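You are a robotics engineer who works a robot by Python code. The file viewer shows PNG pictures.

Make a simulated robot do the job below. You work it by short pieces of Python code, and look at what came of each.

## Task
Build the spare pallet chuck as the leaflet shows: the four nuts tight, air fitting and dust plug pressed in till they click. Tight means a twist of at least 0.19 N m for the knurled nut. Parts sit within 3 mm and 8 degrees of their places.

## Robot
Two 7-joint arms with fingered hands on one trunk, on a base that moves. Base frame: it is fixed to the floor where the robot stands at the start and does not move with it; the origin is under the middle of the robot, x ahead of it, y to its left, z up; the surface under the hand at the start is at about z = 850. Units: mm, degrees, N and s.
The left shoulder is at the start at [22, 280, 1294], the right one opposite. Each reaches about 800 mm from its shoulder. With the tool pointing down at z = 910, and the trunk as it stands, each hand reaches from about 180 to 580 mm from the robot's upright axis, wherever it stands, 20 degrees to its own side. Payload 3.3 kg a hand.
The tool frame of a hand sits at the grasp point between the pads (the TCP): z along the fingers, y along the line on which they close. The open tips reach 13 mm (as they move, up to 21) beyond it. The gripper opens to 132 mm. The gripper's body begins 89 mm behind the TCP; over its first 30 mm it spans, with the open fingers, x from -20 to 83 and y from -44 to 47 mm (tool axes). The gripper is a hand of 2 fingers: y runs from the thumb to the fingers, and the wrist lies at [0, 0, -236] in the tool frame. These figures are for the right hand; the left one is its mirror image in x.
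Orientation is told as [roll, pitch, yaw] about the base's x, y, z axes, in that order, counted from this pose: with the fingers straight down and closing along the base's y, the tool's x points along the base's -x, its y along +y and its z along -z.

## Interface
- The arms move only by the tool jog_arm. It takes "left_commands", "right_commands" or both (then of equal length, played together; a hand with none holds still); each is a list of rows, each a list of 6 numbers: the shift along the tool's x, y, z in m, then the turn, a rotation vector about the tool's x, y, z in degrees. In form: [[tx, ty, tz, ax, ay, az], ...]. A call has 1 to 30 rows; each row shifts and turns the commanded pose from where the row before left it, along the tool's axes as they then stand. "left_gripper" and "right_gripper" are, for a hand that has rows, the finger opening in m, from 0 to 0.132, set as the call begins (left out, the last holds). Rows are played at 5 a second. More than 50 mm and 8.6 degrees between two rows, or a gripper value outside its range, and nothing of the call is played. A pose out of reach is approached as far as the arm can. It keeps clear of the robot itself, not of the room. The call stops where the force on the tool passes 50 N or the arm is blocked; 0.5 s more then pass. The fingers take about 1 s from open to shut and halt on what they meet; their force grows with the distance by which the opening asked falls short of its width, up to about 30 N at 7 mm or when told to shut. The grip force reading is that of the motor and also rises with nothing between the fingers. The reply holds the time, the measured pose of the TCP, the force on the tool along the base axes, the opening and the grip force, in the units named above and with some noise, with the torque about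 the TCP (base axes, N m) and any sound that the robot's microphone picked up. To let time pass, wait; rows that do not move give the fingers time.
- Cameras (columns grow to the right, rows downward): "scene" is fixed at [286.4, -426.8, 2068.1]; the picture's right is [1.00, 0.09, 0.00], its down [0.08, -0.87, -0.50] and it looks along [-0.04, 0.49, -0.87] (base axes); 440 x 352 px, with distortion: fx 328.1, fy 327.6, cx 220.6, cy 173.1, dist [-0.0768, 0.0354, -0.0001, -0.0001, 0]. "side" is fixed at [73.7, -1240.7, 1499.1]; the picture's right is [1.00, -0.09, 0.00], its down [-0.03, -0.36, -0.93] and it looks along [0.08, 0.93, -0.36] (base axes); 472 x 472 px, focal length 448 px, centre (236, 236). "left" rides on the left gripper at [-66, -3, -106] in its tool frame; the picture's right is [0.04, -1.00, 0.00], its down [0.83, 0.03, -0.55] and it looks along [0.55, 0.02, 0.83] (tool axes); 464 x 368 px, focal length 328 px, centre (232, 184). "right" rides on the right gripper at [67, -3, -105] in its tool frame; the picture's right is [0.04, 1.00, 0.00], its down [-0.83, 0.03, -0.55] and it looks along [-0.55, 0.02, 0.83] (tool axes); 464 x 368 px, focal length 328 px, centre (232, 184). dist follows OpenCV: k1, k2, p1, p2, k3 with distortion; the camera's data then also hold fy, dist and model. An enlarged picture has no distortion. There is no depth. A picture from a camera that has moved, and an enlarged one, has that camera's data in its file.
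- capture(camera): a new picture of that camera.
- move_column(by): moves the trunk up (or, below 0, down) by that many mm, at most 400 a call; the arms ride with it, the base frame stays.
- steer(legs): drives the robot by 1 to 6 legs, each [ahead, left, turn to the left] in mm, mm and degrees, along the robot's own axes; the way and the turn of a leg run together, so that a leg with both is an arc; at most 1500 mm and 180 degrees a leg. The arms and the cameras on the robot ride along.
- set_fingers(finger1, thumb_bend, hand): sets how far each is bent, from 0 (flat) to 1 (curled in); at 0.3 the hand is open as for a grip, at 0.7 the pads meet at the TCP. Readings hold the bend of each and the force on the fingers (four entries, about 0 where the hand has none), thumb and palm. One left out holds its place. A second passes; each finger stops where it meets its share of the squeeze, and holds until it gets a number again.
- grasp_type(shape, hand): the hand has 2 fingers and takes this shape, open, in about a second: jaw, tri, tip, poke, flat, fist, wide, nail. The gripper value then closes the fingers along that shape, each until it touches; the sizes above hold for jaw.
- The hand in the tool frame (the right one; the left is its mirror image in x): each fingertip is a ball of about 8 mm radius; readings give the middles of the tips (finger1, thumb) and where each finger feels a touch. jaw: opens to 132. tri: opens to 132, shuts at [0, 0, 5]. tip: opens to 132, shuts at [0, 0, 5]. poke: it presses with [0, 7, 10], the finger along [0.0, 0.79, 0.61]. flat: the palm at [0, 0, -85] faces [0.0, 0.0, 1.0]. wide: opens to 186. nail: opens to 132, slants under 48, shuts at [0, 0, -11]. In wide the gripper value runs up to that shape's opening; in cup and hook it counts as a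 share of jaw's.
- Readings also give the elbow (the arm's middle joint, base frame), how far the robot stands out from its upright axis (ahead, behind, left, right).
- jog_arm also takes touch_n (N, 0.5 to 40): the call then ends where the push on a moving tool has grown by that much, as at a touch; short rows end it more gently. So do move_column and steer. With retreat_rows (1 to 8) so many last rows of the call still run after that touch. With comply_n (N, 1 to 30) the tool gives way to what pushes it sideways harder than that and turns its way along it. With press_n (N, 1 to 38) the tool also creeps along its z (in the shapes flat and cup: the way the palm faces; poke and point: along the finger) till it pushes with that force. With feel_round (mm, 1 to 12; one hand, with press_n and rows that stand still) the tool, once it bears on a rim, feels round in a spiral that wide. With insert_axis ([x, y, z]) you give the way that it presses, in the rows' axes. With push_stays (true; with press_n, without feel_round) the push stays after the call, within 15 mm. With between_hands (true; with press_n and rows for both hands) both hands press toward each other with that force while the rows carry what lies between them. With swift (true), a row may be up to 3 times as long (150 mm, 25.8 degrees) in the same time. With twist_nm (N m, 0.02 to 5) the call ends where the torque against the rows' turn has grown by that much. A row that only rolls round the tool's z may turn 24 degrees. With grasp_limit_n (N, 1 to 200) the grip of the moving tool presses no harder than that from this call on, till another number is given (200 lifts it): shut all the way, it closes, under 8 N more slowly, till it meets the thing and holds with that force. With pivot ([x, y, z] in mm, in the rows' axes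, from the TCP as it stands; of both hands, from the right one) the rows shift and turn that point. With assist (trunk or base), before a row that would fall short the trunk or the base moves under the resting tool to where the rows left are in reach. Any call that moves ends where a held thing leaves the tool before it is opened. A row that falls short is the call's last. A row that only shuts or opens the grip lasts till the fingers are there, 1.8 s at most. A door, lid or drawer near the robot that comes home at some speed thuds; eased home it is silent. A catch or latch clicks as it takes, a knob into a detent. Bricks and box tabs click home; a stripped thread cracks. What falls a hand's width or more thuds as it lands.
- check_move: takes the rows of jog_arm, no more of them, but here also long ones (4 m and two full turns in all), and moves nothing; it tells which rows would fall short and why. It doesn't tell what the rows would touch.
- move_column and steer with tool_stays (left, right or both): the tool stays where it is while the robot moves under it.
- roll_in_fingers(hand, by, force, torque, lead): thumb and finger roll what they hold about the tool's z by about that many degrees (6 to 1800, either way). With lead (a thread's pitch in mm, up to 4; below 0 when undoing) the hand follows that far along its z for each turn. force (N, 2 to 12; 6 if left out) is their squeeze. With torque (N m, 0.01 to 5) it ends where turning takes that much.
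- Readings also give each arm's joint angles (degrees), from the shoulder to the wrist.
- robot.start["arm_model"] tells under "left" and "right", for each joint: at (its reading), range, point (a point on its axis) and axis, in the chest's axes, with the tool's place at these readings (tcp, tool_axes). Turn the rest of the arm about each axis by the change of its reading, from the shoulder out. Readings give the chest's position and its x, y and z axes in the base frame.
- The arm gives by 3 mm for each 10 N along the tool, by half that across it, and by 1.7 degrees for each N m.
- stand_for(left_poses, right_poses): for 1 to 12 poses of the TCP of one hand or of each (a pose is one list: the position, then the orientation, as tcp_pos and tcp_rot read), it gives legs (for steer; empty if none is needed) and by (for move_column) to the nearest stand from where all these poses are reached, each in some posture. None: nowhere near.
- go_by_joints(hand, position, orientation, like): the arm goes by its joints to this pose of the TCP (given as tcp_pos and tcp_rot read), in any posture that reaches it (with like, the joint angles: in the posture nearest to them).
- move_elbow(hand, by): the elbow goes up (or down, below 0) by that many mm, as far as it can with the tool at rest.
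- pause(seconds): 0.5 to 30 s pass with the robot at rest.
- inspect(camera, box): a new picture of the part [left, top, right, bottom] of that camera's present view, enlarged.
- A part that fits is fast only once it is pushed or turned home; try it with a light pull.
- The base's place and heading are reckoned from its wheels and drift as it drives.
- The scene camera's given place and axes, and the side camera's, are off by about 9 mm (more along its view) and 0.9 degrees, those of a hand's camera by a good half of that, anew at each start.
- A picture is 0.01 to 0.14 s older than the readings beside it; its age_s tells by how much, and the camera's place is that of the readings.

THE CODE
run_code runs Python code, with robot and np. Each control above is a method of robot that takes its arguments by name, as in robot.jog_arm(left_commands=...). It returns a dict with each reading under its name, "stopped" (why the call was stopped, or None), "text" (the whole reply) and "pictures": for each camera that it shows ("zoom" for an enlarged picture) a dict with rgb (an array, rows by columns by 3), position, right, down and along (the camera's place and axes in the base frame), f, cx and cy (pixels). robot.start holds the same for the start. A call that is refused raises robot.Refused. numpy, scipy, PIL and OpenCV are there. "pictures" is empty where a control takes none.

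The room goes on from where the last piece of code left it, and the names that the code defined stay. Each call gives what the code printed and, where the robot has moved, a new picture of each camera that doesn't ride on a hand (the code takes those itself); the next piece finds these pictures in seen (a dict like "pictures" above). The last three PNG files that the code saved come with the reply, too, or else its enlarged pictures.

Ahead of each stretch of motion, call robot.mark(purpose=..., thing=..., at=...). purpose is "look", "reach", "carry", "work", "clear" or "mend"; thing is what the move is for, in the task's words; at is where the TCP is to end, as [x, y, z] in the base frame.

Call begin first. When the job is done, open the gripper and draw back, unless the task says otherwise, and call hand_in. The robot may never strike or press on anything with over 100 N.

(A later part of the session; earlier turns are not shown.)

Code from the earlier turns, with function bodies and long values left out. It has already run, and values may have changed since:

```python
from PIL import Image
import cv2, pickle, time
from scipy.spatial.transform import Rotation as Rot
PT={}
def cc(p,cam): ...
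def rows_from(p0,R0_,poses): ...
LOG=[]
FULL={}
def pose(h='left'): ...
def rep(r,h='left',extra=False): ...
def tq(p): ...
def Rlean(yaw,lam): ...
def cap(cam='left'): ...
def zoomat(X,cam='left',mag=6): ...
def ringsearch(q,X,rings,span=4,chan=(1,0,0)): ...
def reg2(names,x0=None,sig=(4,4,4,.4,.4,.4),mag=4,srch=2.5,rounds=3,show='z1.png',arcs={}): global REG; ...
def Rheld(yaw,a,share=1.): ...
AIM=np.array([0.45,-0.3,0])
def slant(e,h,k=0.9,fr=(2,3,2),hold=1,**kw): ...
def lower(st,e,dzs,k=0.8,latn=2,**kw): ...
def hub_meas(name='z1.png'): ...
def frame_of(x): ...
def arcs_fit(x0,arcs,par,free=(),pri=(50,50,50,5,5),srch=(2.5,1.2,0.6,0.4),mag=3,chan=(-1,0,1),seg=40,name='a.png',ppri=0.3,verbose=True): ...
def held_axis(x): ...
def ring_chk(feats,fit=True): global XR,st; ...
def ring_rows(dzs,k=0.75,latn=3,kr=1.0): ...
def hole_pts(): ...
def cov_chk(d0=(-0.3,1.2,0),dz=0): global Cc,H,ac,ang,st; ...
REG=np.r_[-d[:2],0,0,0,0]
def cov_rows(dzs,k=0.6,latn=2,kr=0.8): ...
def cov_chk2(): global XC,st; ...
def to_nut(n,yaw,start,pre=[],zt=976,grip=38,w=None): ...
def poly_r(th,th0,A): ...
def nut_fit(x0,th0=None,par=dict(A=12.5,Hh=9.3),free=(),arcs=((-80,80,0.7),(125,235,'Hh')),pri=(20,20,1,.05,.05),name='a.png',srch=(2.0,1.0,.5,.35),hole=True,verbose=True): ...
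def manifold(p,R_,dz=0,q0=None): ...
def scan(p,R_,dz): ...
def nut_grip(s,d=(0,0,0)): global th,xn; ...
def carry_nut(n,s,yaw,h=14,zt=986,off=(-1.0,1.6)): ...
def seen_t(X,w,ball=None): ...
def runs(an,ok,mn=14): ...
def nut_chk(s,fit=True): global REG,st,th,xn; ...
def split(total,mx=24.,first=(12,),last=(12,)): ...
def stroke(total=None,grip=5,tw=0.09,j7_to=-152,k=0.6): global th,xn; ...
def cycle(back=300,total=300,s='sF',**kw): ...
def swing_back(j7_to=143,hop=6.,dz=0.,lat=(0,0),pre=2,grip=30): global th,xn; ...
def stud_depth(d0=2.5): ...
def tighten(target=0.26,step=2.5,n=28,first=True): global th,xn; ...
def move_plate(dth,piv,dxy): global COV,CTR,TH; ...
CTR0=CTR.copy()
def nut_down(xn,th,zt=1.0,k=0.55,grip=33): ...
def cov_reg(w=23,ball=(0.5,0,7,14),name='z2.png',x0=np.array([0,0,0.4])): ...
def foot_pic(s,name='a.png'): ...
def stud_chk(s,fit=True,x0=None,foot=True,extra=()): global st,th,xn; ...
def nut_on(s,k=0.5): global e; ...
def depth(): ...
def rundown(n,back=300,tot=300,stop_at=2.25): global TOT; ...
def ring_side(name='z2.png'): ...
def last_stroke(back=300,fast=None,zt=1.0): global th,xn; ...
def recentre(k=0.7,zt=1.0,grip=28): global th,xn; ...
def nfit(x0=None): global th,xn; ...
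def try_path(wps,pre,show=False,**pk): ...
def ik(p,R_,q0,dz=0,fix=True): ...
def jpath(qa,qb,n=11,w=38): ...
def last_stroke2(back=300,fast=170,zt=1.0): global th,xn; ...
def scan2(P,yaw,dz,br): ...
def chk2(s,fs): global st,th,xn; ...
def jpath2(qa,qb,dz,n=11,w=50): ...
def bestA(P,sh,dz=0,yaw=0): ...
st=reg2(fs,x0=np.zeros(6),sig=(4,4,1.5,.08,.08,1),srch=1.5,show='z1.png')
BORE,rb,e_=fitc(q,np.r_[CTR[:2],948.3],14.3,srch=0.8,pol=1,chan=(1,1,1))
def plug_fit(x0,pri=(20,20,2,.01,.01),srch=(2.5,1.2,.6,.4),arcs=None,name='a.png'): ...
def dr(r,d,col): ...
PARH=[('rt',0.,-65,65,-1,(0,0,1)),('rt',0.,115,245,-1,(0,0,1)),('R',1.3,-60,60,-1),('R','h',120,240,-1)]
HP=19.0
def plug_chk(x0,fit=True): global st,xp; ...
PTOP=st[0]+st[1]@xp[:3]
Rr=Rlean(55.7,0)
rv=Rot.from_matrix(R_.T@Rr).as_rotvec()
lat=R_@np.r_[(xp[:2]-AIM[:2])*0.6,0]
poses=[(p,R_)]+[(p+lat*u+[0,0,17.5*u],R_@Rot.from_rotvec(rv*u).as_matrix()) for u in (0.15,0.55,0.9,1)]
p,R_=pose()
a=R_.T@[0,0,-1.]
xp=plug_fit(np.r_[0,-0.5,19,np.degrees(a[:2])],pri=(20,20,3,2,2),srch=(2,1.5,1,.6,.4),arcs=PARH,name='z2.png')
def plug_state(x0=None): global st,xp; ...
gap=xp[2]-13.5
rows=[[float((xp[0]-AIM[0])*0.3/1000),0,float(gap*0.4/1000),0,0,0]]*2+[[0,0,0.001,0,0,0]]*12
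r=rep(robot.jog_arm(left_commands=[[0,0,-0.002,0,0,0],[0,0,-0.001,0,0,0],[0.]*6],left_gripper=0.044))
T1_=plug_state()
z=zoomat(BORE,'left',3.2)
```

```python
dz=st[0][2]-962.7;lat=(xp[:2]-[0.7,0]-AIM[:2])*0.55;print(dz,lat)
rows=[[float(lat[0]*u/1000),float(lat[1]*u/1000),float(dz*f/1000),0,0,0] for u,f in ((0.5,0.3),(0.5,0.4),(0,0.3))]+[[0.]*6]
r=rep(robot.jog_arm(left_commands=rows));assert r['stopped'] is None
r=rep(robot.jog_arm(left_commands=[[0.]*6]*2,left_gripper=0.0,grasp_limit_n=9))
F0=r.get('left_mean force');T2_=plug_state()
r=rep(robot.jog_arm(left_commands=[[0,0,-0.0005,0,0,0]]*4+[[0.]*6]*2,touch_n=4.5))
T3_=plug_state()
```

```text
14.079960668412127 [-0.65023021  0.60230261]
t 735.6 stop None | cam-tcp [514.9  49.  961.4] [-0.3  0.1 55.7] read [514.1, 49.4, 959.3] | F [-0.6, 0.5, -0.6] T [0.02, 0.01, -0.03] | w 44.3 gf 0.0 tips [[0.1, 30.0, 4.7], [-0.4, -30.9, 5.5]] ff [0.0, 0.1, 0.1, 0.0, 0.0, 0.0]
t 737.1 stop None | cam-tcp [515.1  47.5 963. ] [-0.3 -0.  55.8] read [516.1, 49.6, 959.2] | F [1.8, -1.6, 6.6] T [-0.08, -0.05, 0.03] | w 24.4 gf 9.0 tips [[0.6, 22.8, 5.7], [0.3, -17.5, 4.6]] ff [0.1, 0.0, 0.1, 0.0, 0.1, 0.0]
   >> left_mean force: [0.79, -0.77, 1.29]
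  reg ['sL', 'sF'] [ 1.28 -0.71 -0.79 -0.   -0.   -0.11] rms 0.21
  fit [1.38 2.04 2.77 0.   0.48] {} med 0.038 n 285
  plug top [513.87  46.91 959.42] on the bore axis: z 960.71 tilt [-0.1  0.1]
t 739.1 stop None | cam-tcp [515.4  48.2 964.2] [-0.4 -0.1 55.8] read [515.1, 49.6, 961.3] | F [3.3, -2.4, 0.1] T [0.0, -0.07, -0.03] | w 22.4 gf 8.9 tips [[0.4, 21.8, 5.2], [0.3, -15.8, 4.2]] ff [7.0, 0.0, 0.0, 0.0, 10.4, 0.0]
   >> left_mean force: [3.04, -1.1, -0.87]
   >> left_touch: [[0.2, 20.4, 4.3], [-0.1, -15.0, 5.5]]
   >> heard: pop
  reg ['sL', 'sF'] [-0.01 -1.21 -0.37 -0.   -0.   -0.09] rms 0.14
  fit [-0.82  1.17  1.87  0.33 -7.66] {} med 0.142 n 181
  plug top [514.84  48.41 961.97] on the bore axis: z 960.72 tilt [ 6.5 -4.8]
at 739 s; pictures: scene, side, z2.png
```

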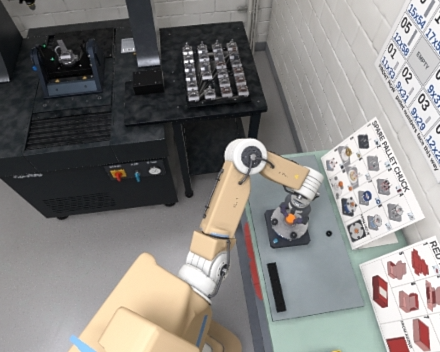

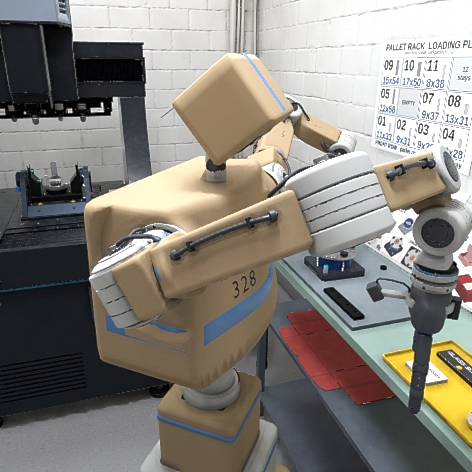

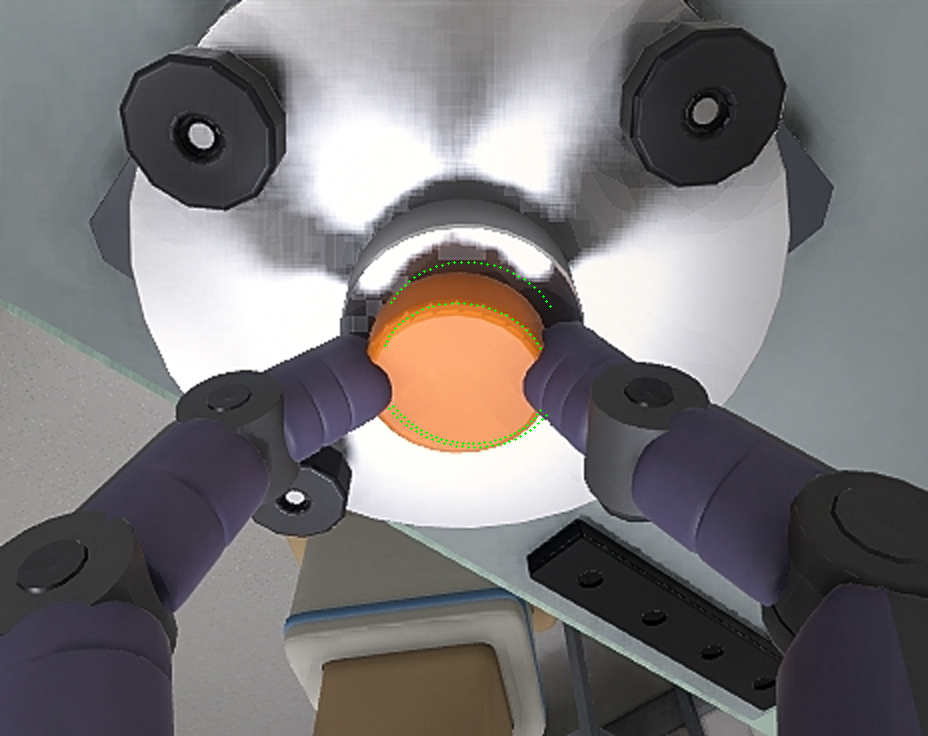

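```python
print(LOG[-2]);print(LOG[-1])
PARS=[('rt',0.,-55,55,-1,(0,0,1)),('rt',0.,125,235,-1,(0,0,1)),('R',1.3,-50,50,-1),('R','h',125,235,-1)]
p,R_=pose();a=R_.T@[0,0,-1.]
xp=plug_fit(np.r_[1.4,2.5,2.5,np.degrees(a[:2])],pri=(20,20,3,2,2),srch=(2,1.5,1,.6,.4),arcs=PARS,name='z2.png')
T=st[0]+st[1]@xp[:3];o=st[0]+st[1]@tq(FULL['left'])['position'];d=T-o;s=(BORE[:2]-o[:2])@d[:2]/(d[:2]@d[:2]);print(T,(o+d*s)[2],st[0])
z=zoomat(BORE+[0,0,5],'left',3.0);Image.fromarray(cv2.resize(np.asarray(z['rgb']),None,fx=2,fy=2)).save('a.png')
cap('scene');z=zoomat(np.r_[CTR0[:2],950],'scene',8);Image.fromarray(cv2.resize(np.asarray(z['rgb']),None,fx=2,fy=2,interpolation=cv2.INTER_CUBIC)).save('z1.png')
```

```text
t: 737.1
left_tcp_pos: [516.1, 49.6, 959.2]
left_tcp_rot: [-0.5, 0.0, 55.6]
left_contact_force: [1.8, -1.6, 6.6]
left_mean force: [0.79, -0.77, 1.29]
left_ft_torque: [-0.08, -0.05, 0.03]
left_gripper_width: 24.4
left_gripper_force: 9.0
left_shape: tip
left_bend: [0.61, 0.65]
left_finger forces: [0.1, 0.0, 0.1, 0.0, 0.1, 0.0]
left_fingertips: [[0.6, 22.8, 5.7], [0.3, -17.5, 4.6]]
left_joint angles: [25.7, 123.6, -54.2, 106.3, -56.7, 22.2, -96.7]
left_elbow: [318.0, 44.3, 1350.4]
right_tcp_pos: [401.8, -708.4, 1053.6]
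right_tcp_rot: [-0.1, 0.1, -27.0]
right_contact_force: [0.0, 0.2, 1.0]
right_mean force: [-0.07, 0.2, -0.08]
right_ft_torque: [0.0, -0.01, 0.01]
right_gripper_width: 131.7
right_gripper_force: 0.0
right_shape: jaw
right_bend: [0.3, 0.3]
right_finger forces: [0.0, 0.1, 0.0, 0.1, 0.0, 0.1]
right_fingertips: [[0.0, 74.3, 4.6], [0.0, -74.0, 5.1]]
right_joint angles: [121.2, 4.2, -103.0, 83.2, -83.5, 31.0, 77.2]
right_elbow: [218.0, -812.9, 1359.4]
left joints allow a turn about the tool's z of: [80.0, -270.0]
trunk travel left (down, up): [-498.0, 263.0]
robot x, y, heading: [94.5, -440.8, -27.1]
stands out: [443.0, 311.0, 721.0, 339.0]
chest position: [100.1, -443.5, 1216.1]
chest axes: [[0.8906, -0.4542, -0.0232], [0.4542, 0.8909, -0.0017], [0.0214, -0.009, 0.9997]]
t: 739.1
left_tcp_pos: [515.1, 49.6, 961.3]
left_tcp_rot: [-0.5, 0.0, 55.6]
left_contact_force: [3.3, -2.4, 0.1]
left_mean force: [3.04, -1.1, -0.87]
left_ft_torque: [0.0, -0.07, -0.03]
left_gripper_width: 22.4
left_gripper_force: 8.9
left_shape: tip
left_bend: [0.62, 0.66]
left_finger forces: [7.0, 0.0, 0.0, 0.0, 10.4, 0.0]
left_fingertips: [[0.4, 21.8, 5.2], [0.3, -15.8, 4.2]]
left_touch: [[0.2, 20.4, 4.3], [-0.1, -15.0, 5.5]]
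left_joint angles: [25.9, 124.0, -54.2, 106.7, -56.8, 22.4, -96.5]
left_elbow: [317.3, 42.2, 1355.1]
right_tcp_pos: [402.1, -708.2, 1053.6]
right_tcp_rot: [-0.2, 0.1, -27.0]
right_contact_force: [0.0, 0.4, -0.4]
right_mean force: [-0.05, 0.27, 0.68]
right_ft_torque: [0.02, 0.03, -0.01]
right_gripper_width: 131.7
right_gripper_force: 0.1
right_shape: jaw
right_bend: [0.3, 0.3]
right_finger forces: [0.0, 0.1, 0.1, 0.1, 0.0, 0.0]
right_fingertips: [[0.0, 74.3, 4.6], [0.0, -74.0, 5.1]]
right_joint angles: [121.2, 4.4, -103.0, 83.2, -83.5, 30.9, 77.2]
right_elbow: [218.0, -812.9, 1359.4]
left joints allow a turn about the tool's z of: [80.0, -270.0]
trunk travel left (down, up): [-498.0, 263.0]
robot x, y, heading: [94.4, -440.7, -27.1]
stands out: [443.0, 311.0, 721.0, 338.0]
chest position: [101.7, -443.8, 1215.7]
chest axes: [[0.8907, -0.4541, -0.0233], [0.4541, 0.8909, -0.0024], [0.0219, -0.0084, 0.9997]]
heard: pop
  fit [ 1.45  2.59  2.2  -1.38 -2.12] {} med 0.040 n 245
[512.39145854  47.32720421 961.62960521] 963.6831237615928 [515.33506622  47.07002467 963.84701484]
at 739 s; pictures: z2.png, a.png, z1.png
```

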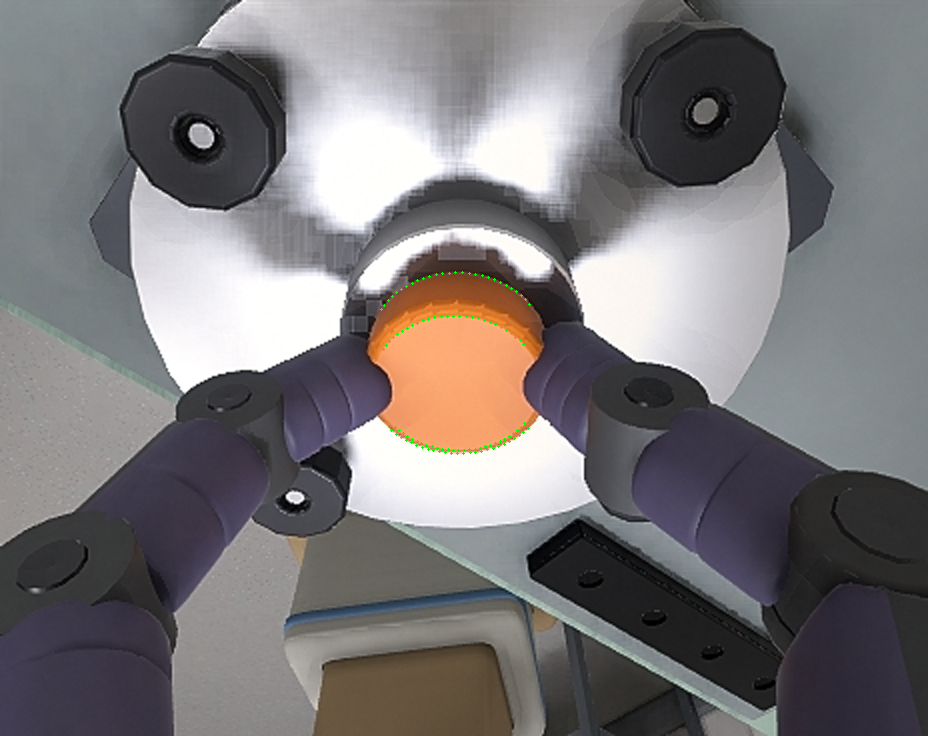

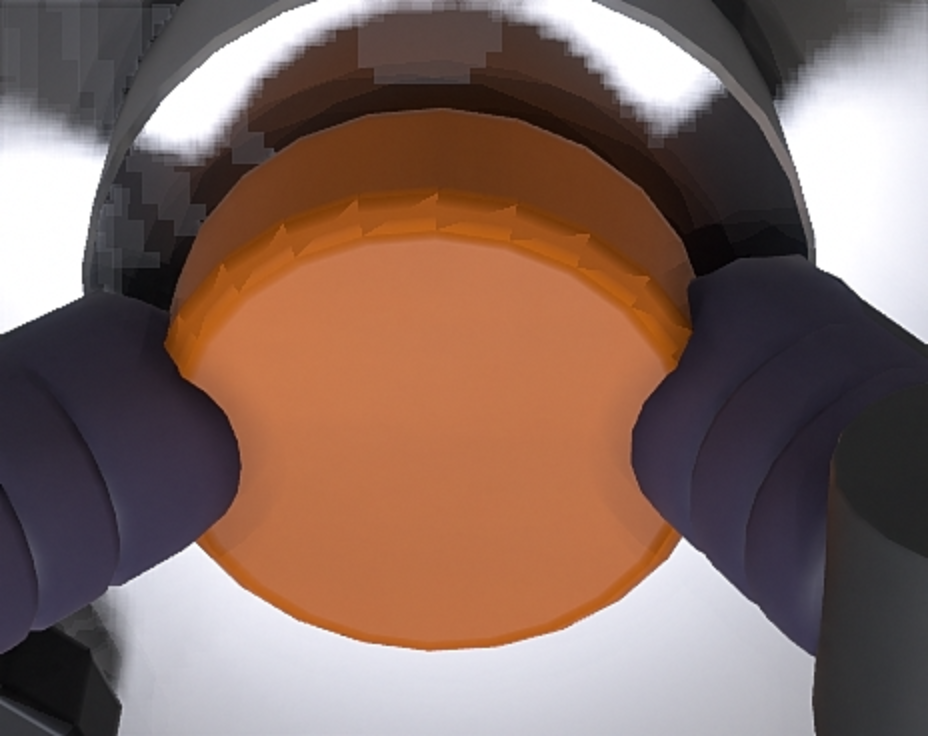

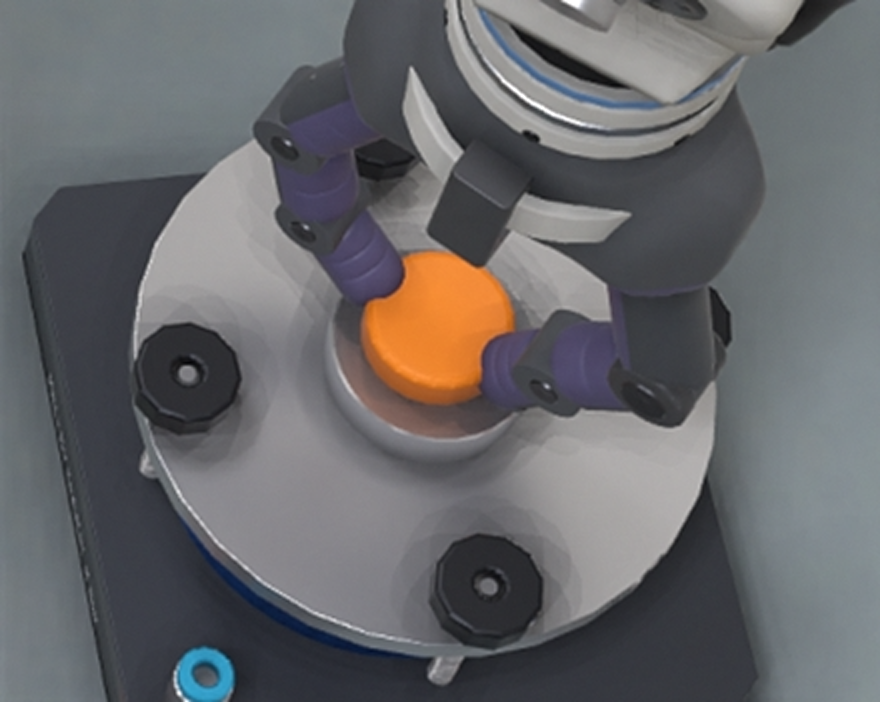

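```python
robot.mark(purpose='mend',thing='dust plug',at=[float(BORE[0]),float(BORE[1]),976.])
rows=[[0,-0.0007,-0.0005,0,0,0],[0,-0.0005,-0.0015,0,0,0],[0,0,-0.003,0,0,0],[0,0,-0.004,0,0,0],[0,0,-0.003,0,0,0],[0.]*6]
r=rep(robot.jog_arm(left_commands=rows,grasp_limit_n=5))
xp=plug_fit(np.r_[xp[:3],0,0],pri=(20,20,3,3,3),srch=(3,2,1.5,1,.6,.4),arcs=PARS,name='z2.png')
def plug_chk2(fit=True):
    global xp,st
    if fit: xp=plug_fit(xp,pri=(20,20,3,3,3),srch=(2,1.5,1,.6,.4),arcs=PARS,name='z2.png')
    z=zoomat(PT['sL'],'left',3);X,sc=ringsearch(cc(z,'left'),PT['sL'],((2.0,-1),),4.5,np.ones(3)/3)
    st=reg2(['sL','sF'],x0=np.r_[(PT['sL']-X)[:2],-0.3,0.01,0.01,0.01],sig=(4,4,1.5,.08,.08,.5),srch=1.3,show=None)
    ax=held_axis(xp);e=st[0]+st[1]@(xp[:3]+ax*HP)-BORE-BIAS;print('  stem end - bore',e.round(2),'tool',(st[1].T@e).round(2),'tilt',np.degrees((st[1]@ax)[:2]).round(1),'top',(st[0]+st[1]@xp[:3]).round(2))
    return e
BIAS=np.r_[T1_[:2]-BORE[:2],0];print(BIAS)
e=plug_chk2(False)
```

```text
t 740.4 stop None | cam-tcp [515.4  49.5 975. ] [-0.1  0.1 55.7] read [513.9, 49.6, 973.2] | F [0.9, -0.6, 1.1] T [-0.01, 0.0, -0.02] | w 21.6 gf 4.3 tips [[0.5, 23.4, 5.3], [0.3, -15.8, 4.2]] ff [5.3, 0.0, 0.0, 0.1, 5.3, 0.1]
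   >> left_touch: [[0.6, 20.9, 4.5], [0.6, -13.4, 4.5]]
  fit [ 1.35  3.73  2.39 -0.26 -2.62] {} med 0.035 n 245
[-0.64094913 -0.63623491  0.        ]
  reg ['sL', 'sF'] [ 0.56 -1.15 -0.48 -0.   -0.   -0.  ] rms 0.14
  stem end - bore [-1.01  1.9   4.84] tool [-0.99  1.89 -4.85] tilt [ 2.4 -1.4] top [512.09  49.3  972.12]
at 740 s; pictures: scene, side, z2.png
```

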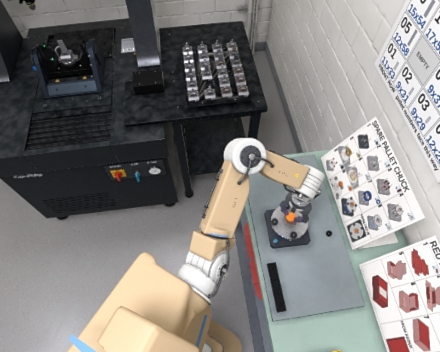

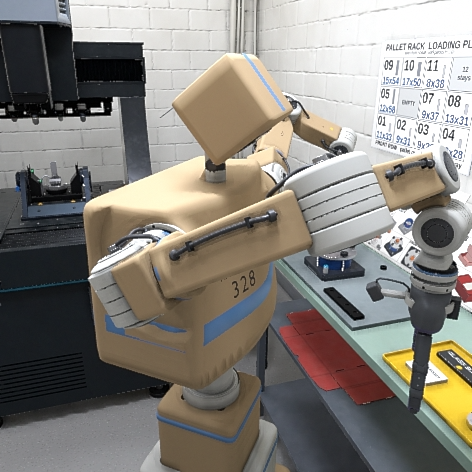

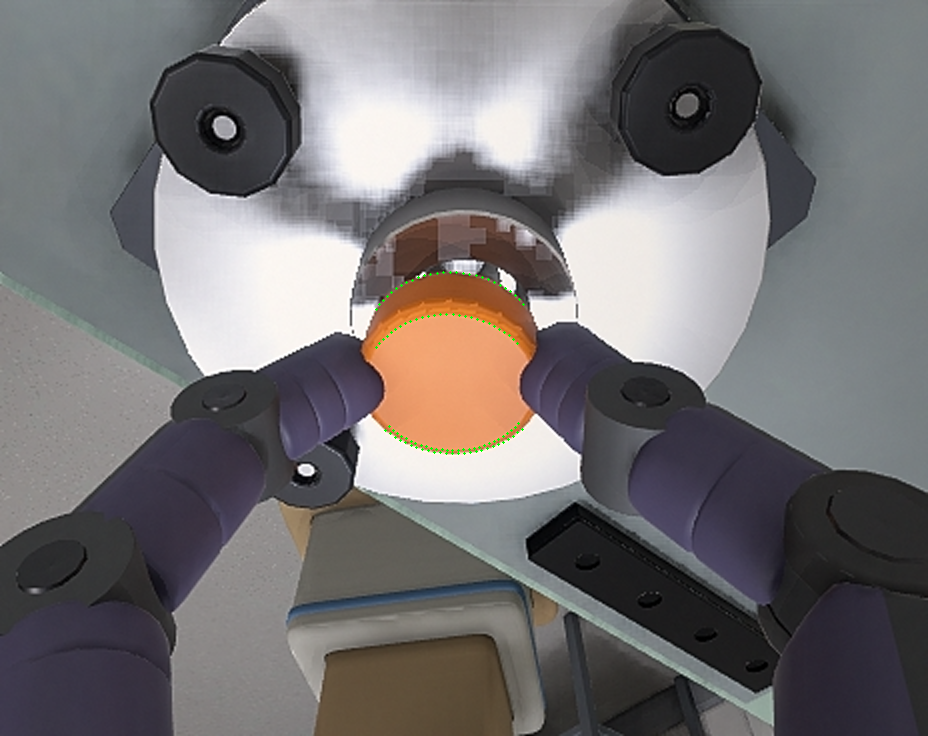

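```python
robot.mark(purpose='mend',thing='dust plug',at=[float(BORE[0]),float(BORE[1]),963.])
p,R_=st;ax=held_axis(xp);Rr=Rheld(55.7,ax);B=xp[:3]+ax*HP;Pe=BORE+BIAS+[0,0,1.8]-Rr@B;dl=Pe-p;print(dl);Pe=p+dl*[0.8,0.8,1];rv=Rot.from_matrix(R_.T@Rr).as_rotvec()
poses=[(p+(Pe-p)*np.array([u,u,s]),R_@Rot.from_rotvec(rv*u).as_matrix()) for u,s in ((0.4,0.2),(0.85,0.6),(1,1),(1,1))]
r=rep(robot.jog_arm(left_commands=rows_from(p,R_,poses)))
e=plug_chk2()
```

```text
[ 1.88660603 -2.41974073 -3.20351166]
t 741.3 stop None | cam-tcp [514.   48.1 972.6] [ 2.7  0.3 55.8] read [515.8, 48.8, 971.1] | F [0.4, -0.7, -0.9] T [-0.01, -0.01, -0.01] | w 21.5 gf 4.5 tips [[0.5, 23.4, 5.3], [0.3, -15.8, 4.2]] ff [5.1, 0.0, 0.0, 0.1, 5.1, 0.0]
   >> left_touch: [[-0.7, 21.2, 4.9], [0.2, -14.1, 5.5]]
  fit [ 1.34  3.73  2.4  -0.28 -2.65] {} med 0.038 n 245
  reg ['sL', 'sF'] [ 2.35 -0.94  0.27 -0.   -0.    0.  ] rms 0.21
  stem end - bore [-1.46  1.25  3.32] tool [-0.2   2.06 -3.22] tilt [-0.  0.] top [512.43  48.18 970.62]
at 741 s; pictures: scene, side, z2.png
```

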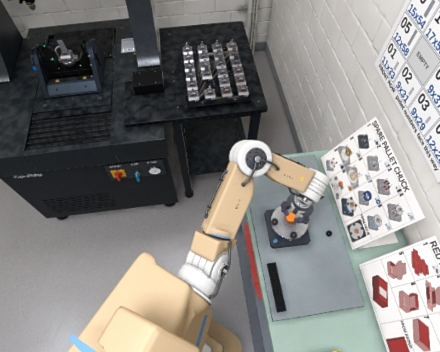

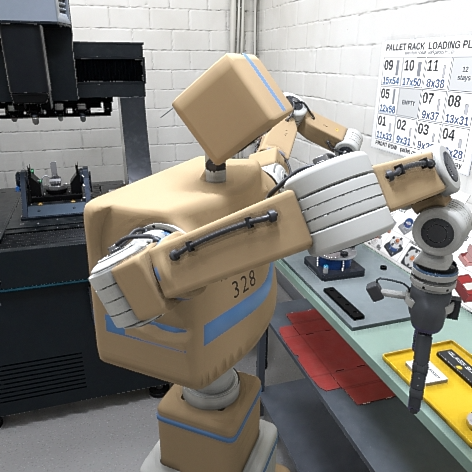

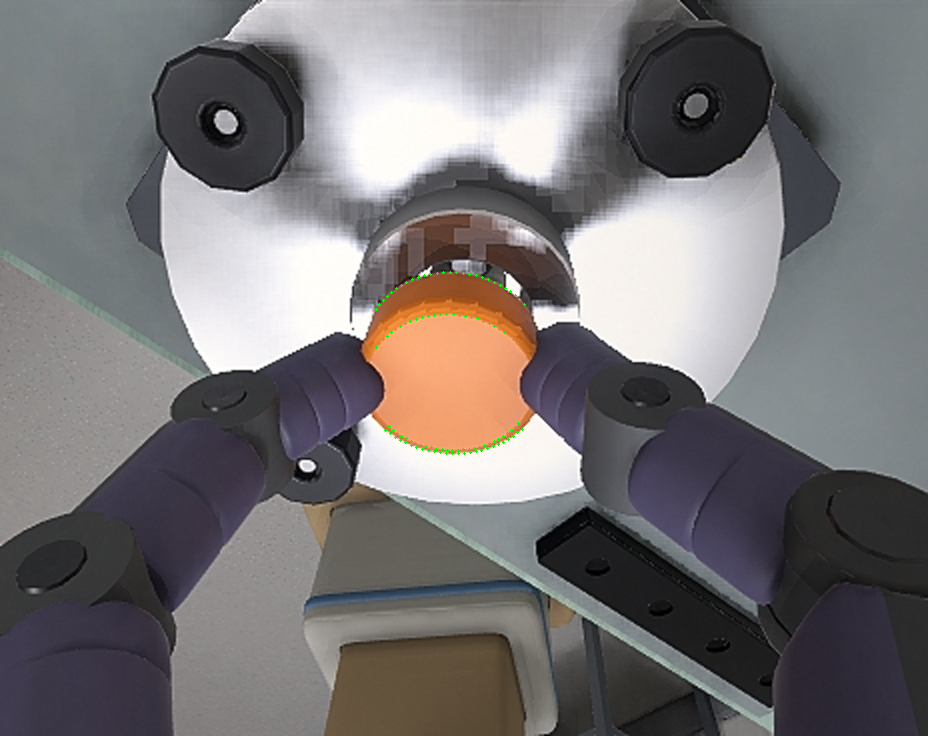

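```python
r=slant(e,1.5,0.8,fr=(1,1),hold=1)
e=plug_chk2()
```

```text
t 742.0 stop None | cam-tcp [517.7  46.2 969.2] [ 2.7  0.2 55.7] read [517.4, 46.6, 968.0] | F [-0.9, -0.4, -0.6] T [0.02, -0.02, 0.0] | w 21.5 gf 5.4 tips [[0.5, 23.4, 5.3], [0.3, -15.8, 4.2]] ff [5.1, 0.1, 0.0, 0.1, 5.1, 0.0]
   >> left_touch: [[-0.4, 20.6, 5.5], [0.2, -13.5, 4.7]]
  fit [ 1.36  3.73  2.43 -0.24 -2.63] {} med 0.035 n 245
  reg ['sL', 'sF'] [ 0.96 -0.74  0.64 -0.    0.    0.07] rms 0.17
  stem end - bore [ 0.89 -0.47  0.28] tool [-0.11 -0.99 -0.33] tilt [-0.1  0.1] top [514.79  46.43 967.58]
at 742 s; pictures: scene, side, z2.png
```

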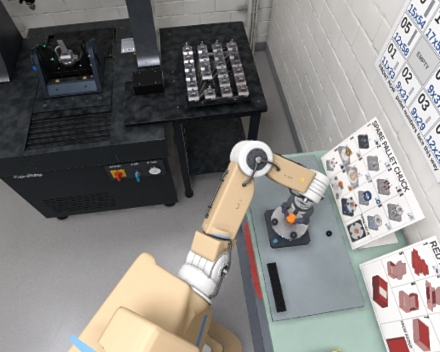

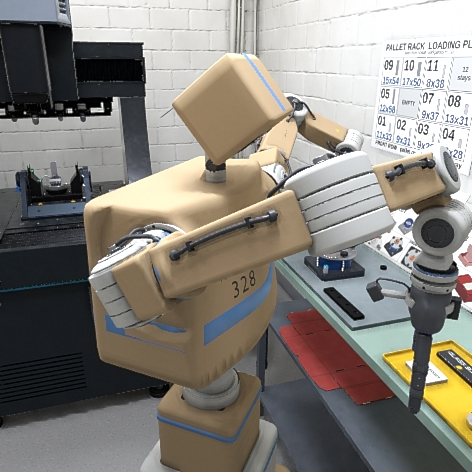

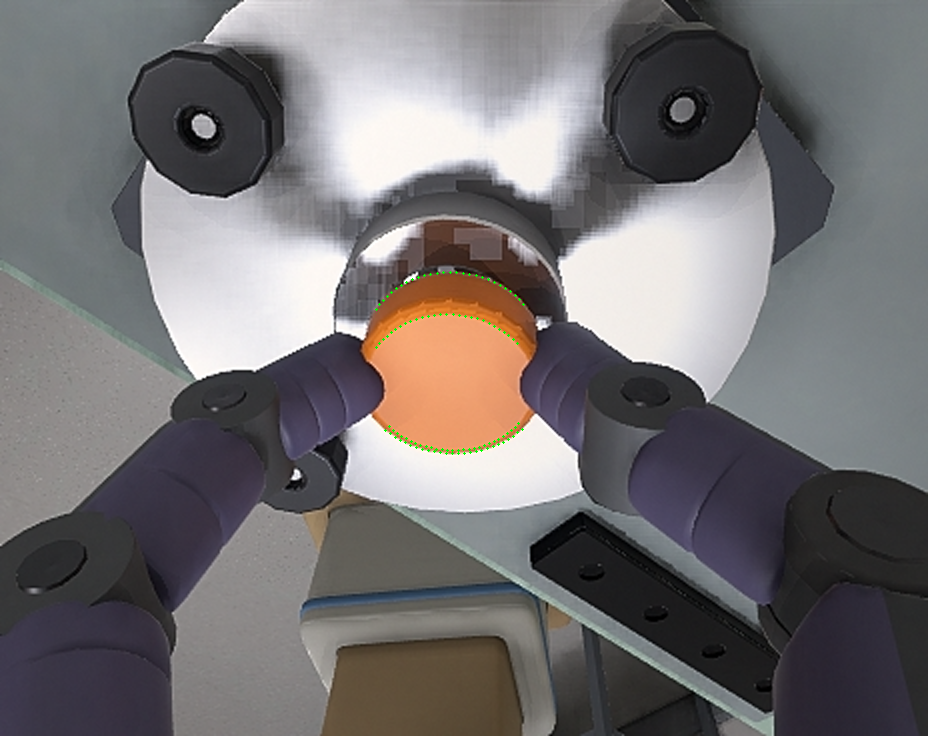

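```python
r=lower(st,e,[0.0,0.4,0.8,1.0,1.1,1.1,1.0,0.8,0.5,0],k=0.5,latn=2,touch_n=3.0)
e=plug_chk2()
```

```text
t 744.2 stop None | cam-tcp [516.4  46.4 964.1] [ 2.7  0.2 55.7] read [517.1, 47.9, 960.9] | F [-0.7, 0.1, -0.1] T [0.01, -0.02, 0.01] | w 21.6 gf 4.5 tips [[0.5, 23.4, 5.3], [0.0, -14.8, 5.0]] ff [5.3, 0.0, 0.0, 0.1, 4.9, 0.0]
   >> left_touch: [[-0.6, 21.5, 4.9], [0.2, -12.1, 4.6]]
  fit [ 1.44  3.99  2.57 -0.48 -2.69] {} med 0.038 n 245
  reg ['sL', 'sF'] [ 1.55 -1.01 -0.71 -0.   -0.    0.05] rms 0.21
  stem end - bore [-0.03 -0.4  -6.29] tool [ 0.32 -0.5   6.28] tilt [0.2 0.2] top [513.79  46.47 961.01]
at 744 s; pictures: scene, side, z2.png
```

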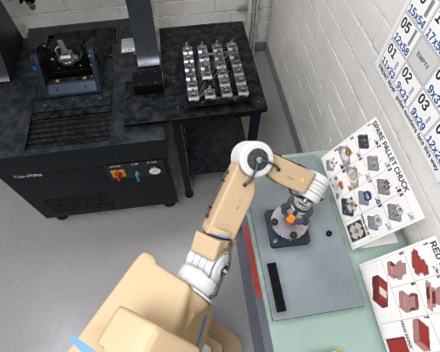

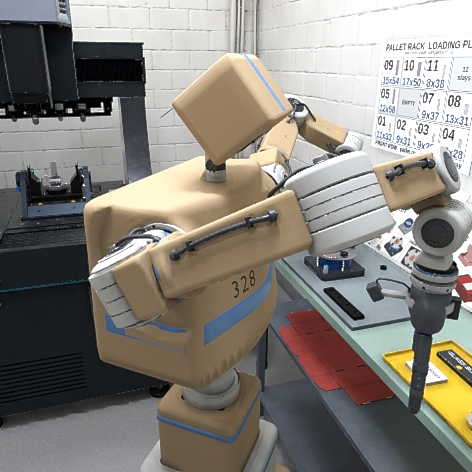

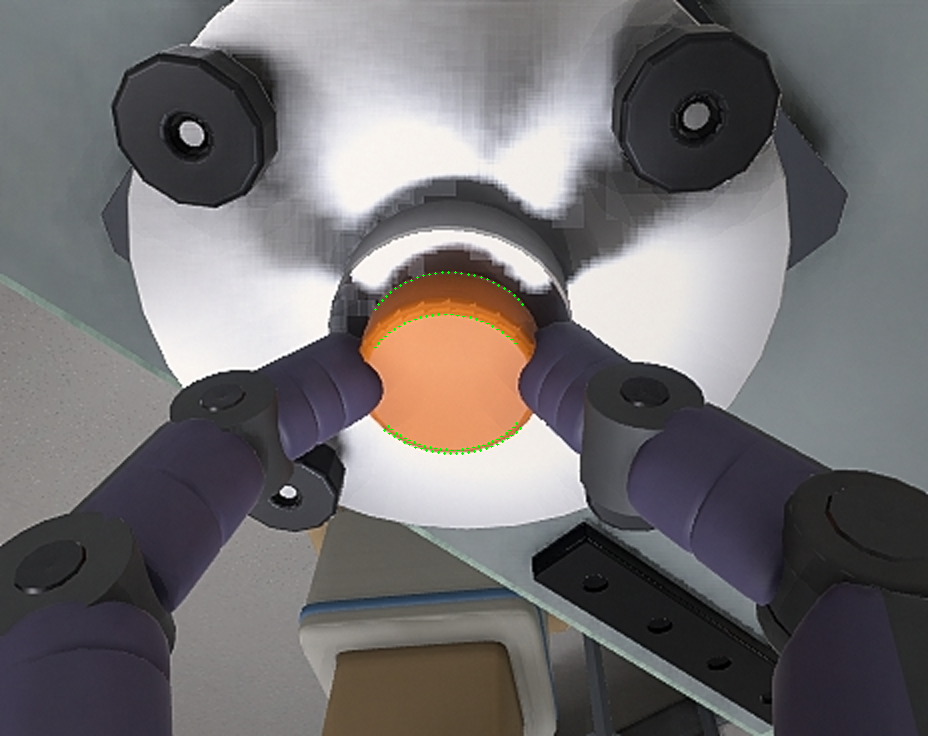

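```python
robot.mark(purpose='work',thing='dust plug',at=[float(BORE[0]),float(BORE[1]),972.])
p,R_=st;Rr=Rlean(55.7,0);rv=Rot.from_matrix(R_.T@Rr).as_rotvec();Pe=np.r_[BORE[:2],978.5]-Rr@AIM;dl=(Pe-p)*[0.75,0.75,1];print(dl)
poses=[(p,R_)]+[(p+dl*u,R_@Rot.from_rotvec(rv*u).as_matrix()) for u in (0.15,0.55,0.9,1)]
r=rep(robot.jog_arm(left_commands=rows_from(p,R_,poses),left_gripper=0.044))
T4_=plug_state()
```

```text
[-2.61197842  2.06854372 15.11432967]
t 746.2 stop None | cam-tcp [513.5  47.5 979.6] [ 0.1  0.2 55.8] read [513.6, 48.8, 976.4] | F [0.6, -0.8, -0.5] T [0.03, 0.02, 0.0] | w 44.5 gf 0.0 tips [[-0.4, 30.4, 5.8], [0.1, -31.3, 4.9]] ff [0.1, 0.0, 0.1, 0.0, 0.0, 0.0]
  reg ['sL', 'sF'] [ 0.97 -0.81 -1.02 -0.   -0.   -0.05] rms 0.24
  fit [ 0.46  0.55 18.18 -0.29  0.07] {} med 0.037 n 285
  plug top [513.7   46.61 960.42] on the bore axis: z 962.48 tilt [-0.   0.2]
at 746 s; pictures: scene, side, z2.png
```

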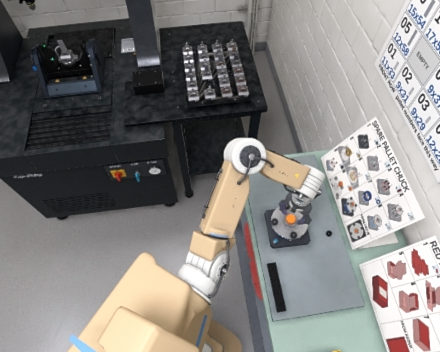

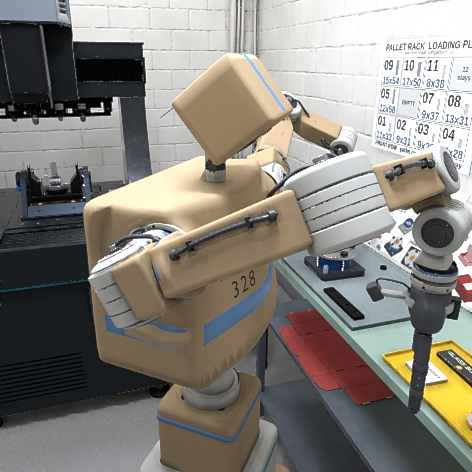

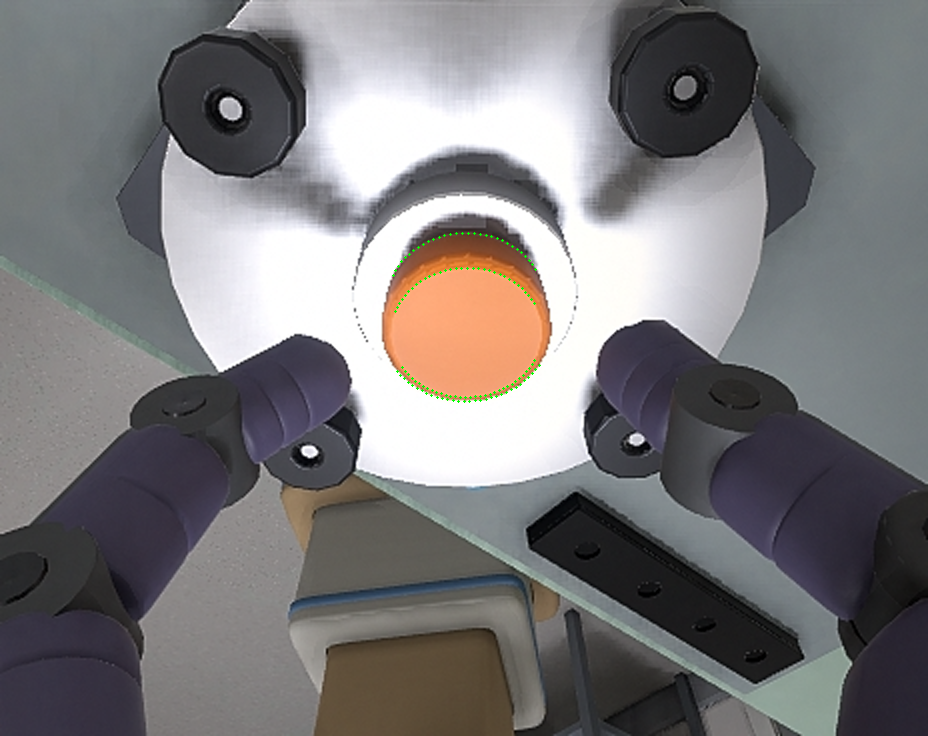

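```python
r=rep(robot.jog_arm(left_commands=[[0.]*6]*1,left_gripper=0.0,grasp_limit_n=20))
rows=[[0,0,0.0018,0,0,0]]*2+[[0,0,0.001,0,0,0]]*17
r=rep(robot.jog_arm(left_commands=rows,touch_n=30))
```

```text
t 748.3 stop None | cam-tcp [513.5  47.5 979.6] [ 0.1  0.2 55.8] read [513.6, 48.8, 976.4] | F [0.4, -0.9, 0.0] T [0.02, 0.01, -0.01] | w 0.0 gf 20.6 tips [[0.1, 6.3, 6.2], [0.1, -4.9, 3.3]] ff [0.0, 0.0, 0.1, 0.1, 0.1, 0.0]
   >> left_mean force: [0.01, -0.02, 0.0]
t 752.7 stop stopped in row 19 (left hand): the force on the tool changed by as much as was asked; the commanded pose now lies on the row's line, as far along as the tool got | cam-tcp [513.7  49.3 974.5] [-0.2 -0.4 55.9] read [514.7, 51.1, 971.2] | F [0.5, 1.0, 5.5] T [-0.01, 0.02, 0.02] | w 0.0 gf 19.6 tips [[0.3, 5.7, 4.3], [-0.2, -3.9, 3.4]] ff [0.1, 0.0, 0.0, 0.0, 0.1, 0.1]
   >> heard: snap
   >> stopped in row 19 (left hand): the force on the tool changed by as much as was asked; the commanded pose now lies on the row's line, as far along as the tool got
at 753 s; pictures: scene, side
```

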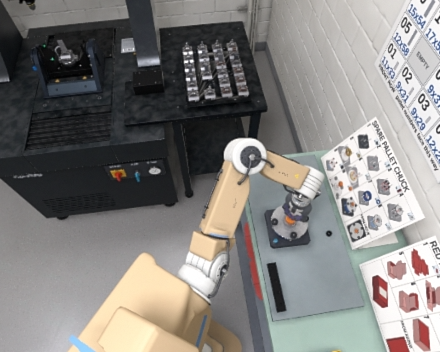

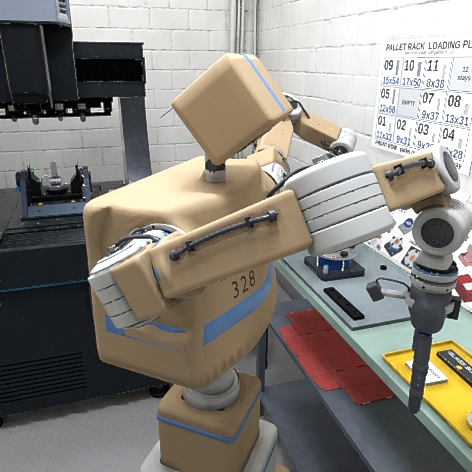

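```python
r=rep(robot.jog_arm(left_commands=[[0,0,-0.002,0,0,0],[0,0,-0.001,0,0,0],[0.]*6],left_gripper=0.044))
T5_=plug_state();print(xp,st[0])
```

```text
t 753.7 stop None | cam-tcp [513.4  48.6 973.5] [ 0.2 -0.1 55.9] read [512.6, 48.8, 971.1] | F [0.5, -0.5, -0.4] T [-0.01, 0.02, -0.01] | w 44.9 gf 0.1 tips [[0.2, 29.7, 5.3], [0.2, -30.9, 4.4]] ff [0.1, 0.1, 0.0, 0.1, 0.1, 0.0]
  reg ['sL', 'sF'] [ 0.8  -1.54 -0.25 -0.   -0.    0.03] rms 0.15
  fit [ 0.38  0.25 14.11  0.02 -0.05] {} med 0.036 n 285
  plug top [513.75  46.94 959.19] on the bore axis: z 960.73 tilt [-0.1  0.1]
[ 0.37725851  0.25142867 14.10620068  0.02433294 -0.04970207] [514.1926136   47.07654444 973.29956358]
at 754 s; pictures: scene, side, z2.png
```

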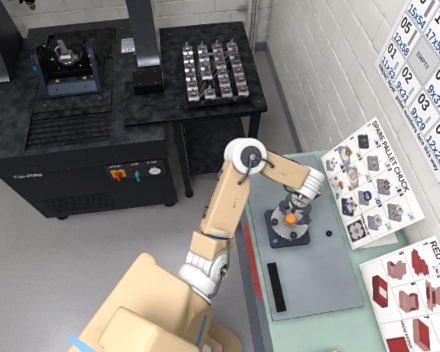

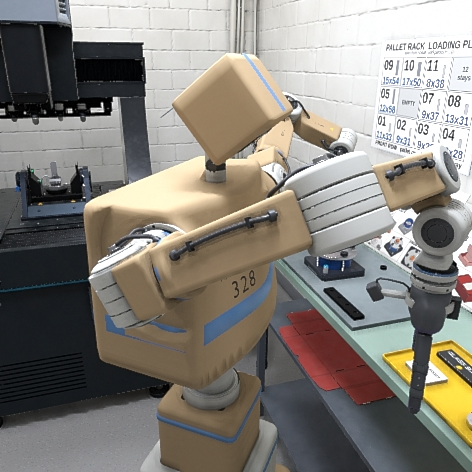

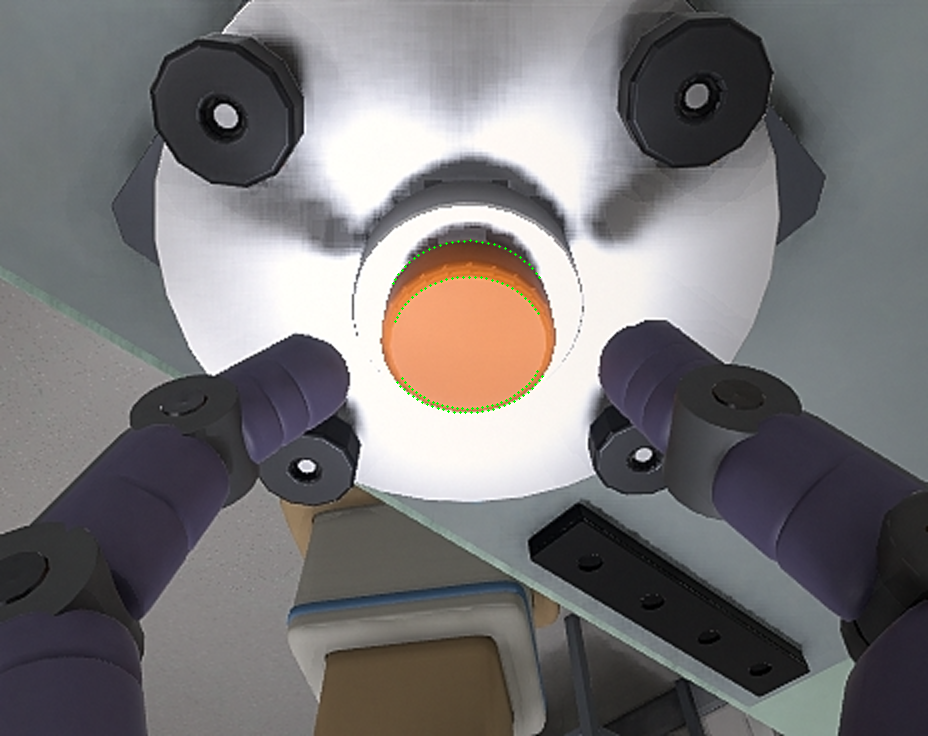

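```python
def cen():
    t=st[1].T@(np.r_[BORE[:2],960.6]-st[0]);print('  plug top in tool (by the bore)',t.round(2),'tcp',st[0].round(2));return t
t=cen();dz=st[0][2]-964.0;lat=(t[:2]-AIM[:2])*0.5;print(dz,lat)
rows=[[float(lat[0]*u/1000),float(lat[1]*u/1000),float(dz*f/1000),0,0,0] for u,f in ((0.5,0.3),(0.5,0.4),(0,0.3))]+[[0.]*6]
r=rep(robot.jog_arm(left_commands=rows));assert r['stopped'] is None
T6_=plug_state();t=cen()
```

```text
plug top in tool (by the bore) [-0.58 -0.03 12.7 ] tcp [514.19  47.08 973.3 ]
9.29956357612275 [-0.51440081  0.13522064]
t 754.6 stop None | cam-tcp [514.1  47.8 964. ] [ 0.2  0.  55.9] read [514.9, 48.3, 962.0] | F [-0.3, 0.2, -0.2] T [0.0, 0.01, -0.01] | w 44.9 gf 0.2 tips [[0.2, 29.7, 5.3], [0.2, -30.9, 4.4]] ff [0.0, 0.0, 0.0, 0.0, 0.0, 0.0]
  reg ['sL', 'sF'] [ 1.64 -0.52 -0.1  -0.   -0.    0.01] rms 0.14
  fit [ 1.43  1.45  4.69  0.14 -0.08] {} med 0.034 n 285
  plug top [513.73  46.91 959.25] on the bore axis: z 960.68 tilt [-0.2 -0. ]
  plug top in tool (by the bore) [0.44 1.17 3.33] tcp [515.74  47.27 963.93]
at 755 s; pictures: scene, side, z2.png
```

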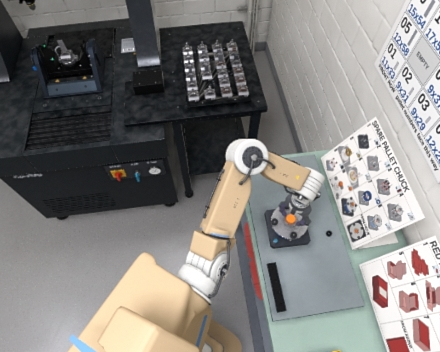

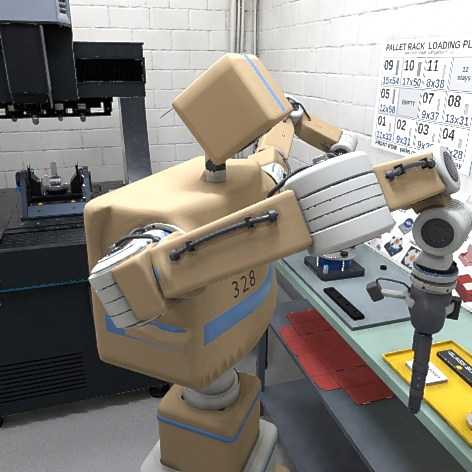

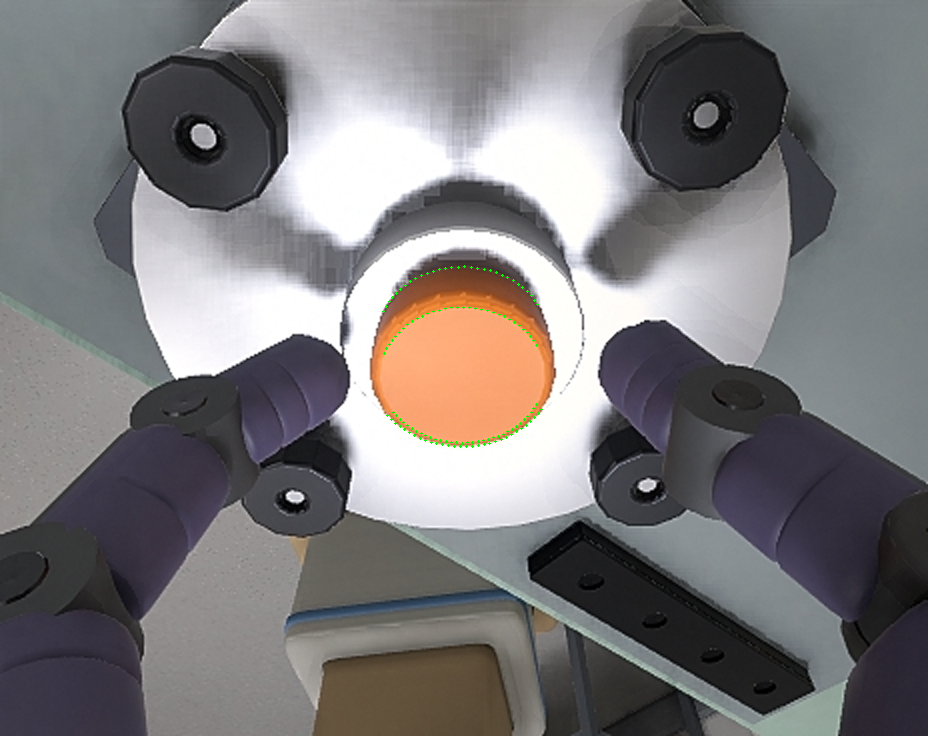

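```python
r=rep(robot.jog_arm(left_commands=[[0,0.0008,0.0006,0,0,0]]+[[0.]*6]*3,left_gripper=0.0,grasp_limit_n=6))
z=zoomat(PT['sL'],'left',3);X,sc=ringsearch(cc(z,'left'),PT['sL'],((2.0,-1),),4.5,np.ones(3)/3)
st=reg2(['sL','sF'],x0=np.r_[(PT['sL']-X)[:2],-0.3,0.01,0.01,0.01],sig=(4,4,1.5,.08,.08,.5),srch=1.3,show=None);t=cen()
z=zoomat(BORE+[0,0,5],'left',3.0);Image.fromarray(cv2.resize(np.asarray(z['rgb']),None,fx=2,fy=2)).save('a.png')
```

```text
t 755.9 stop None | cam-tcp [513.1  50.4 964.6] [ 0.2  0.1 56. ] read [514.2, 51.2, 961.2] | F [-1.9, 0.8, 0.1] T [-0.01, -0.04, 0.03] | w 29.4 gf 5.9 tips [[0.0, 23.0, 5.2], [0.5, -23.3, 4.7]] ff [5.5, 0.0, 0.1, 0.0, 4.2, 0.1]
   >> left_mean force: [-0.63, 0.19, 0.05]
   >> left_touch: [[-0.5, 16.7, 4.9], [-0.7, -16.7, 4.8]]
  reg ['sL', 'sF'] [ 1.77 -1.46 -1.36 -0.   -0.   -0.05] rms 0.34
  plug top in tool (by the bore) [ 1.34 -0.54  2.63] tcp [514.82  48.98 963.23]
at 756 s; pictures: scene, side, a.png
```

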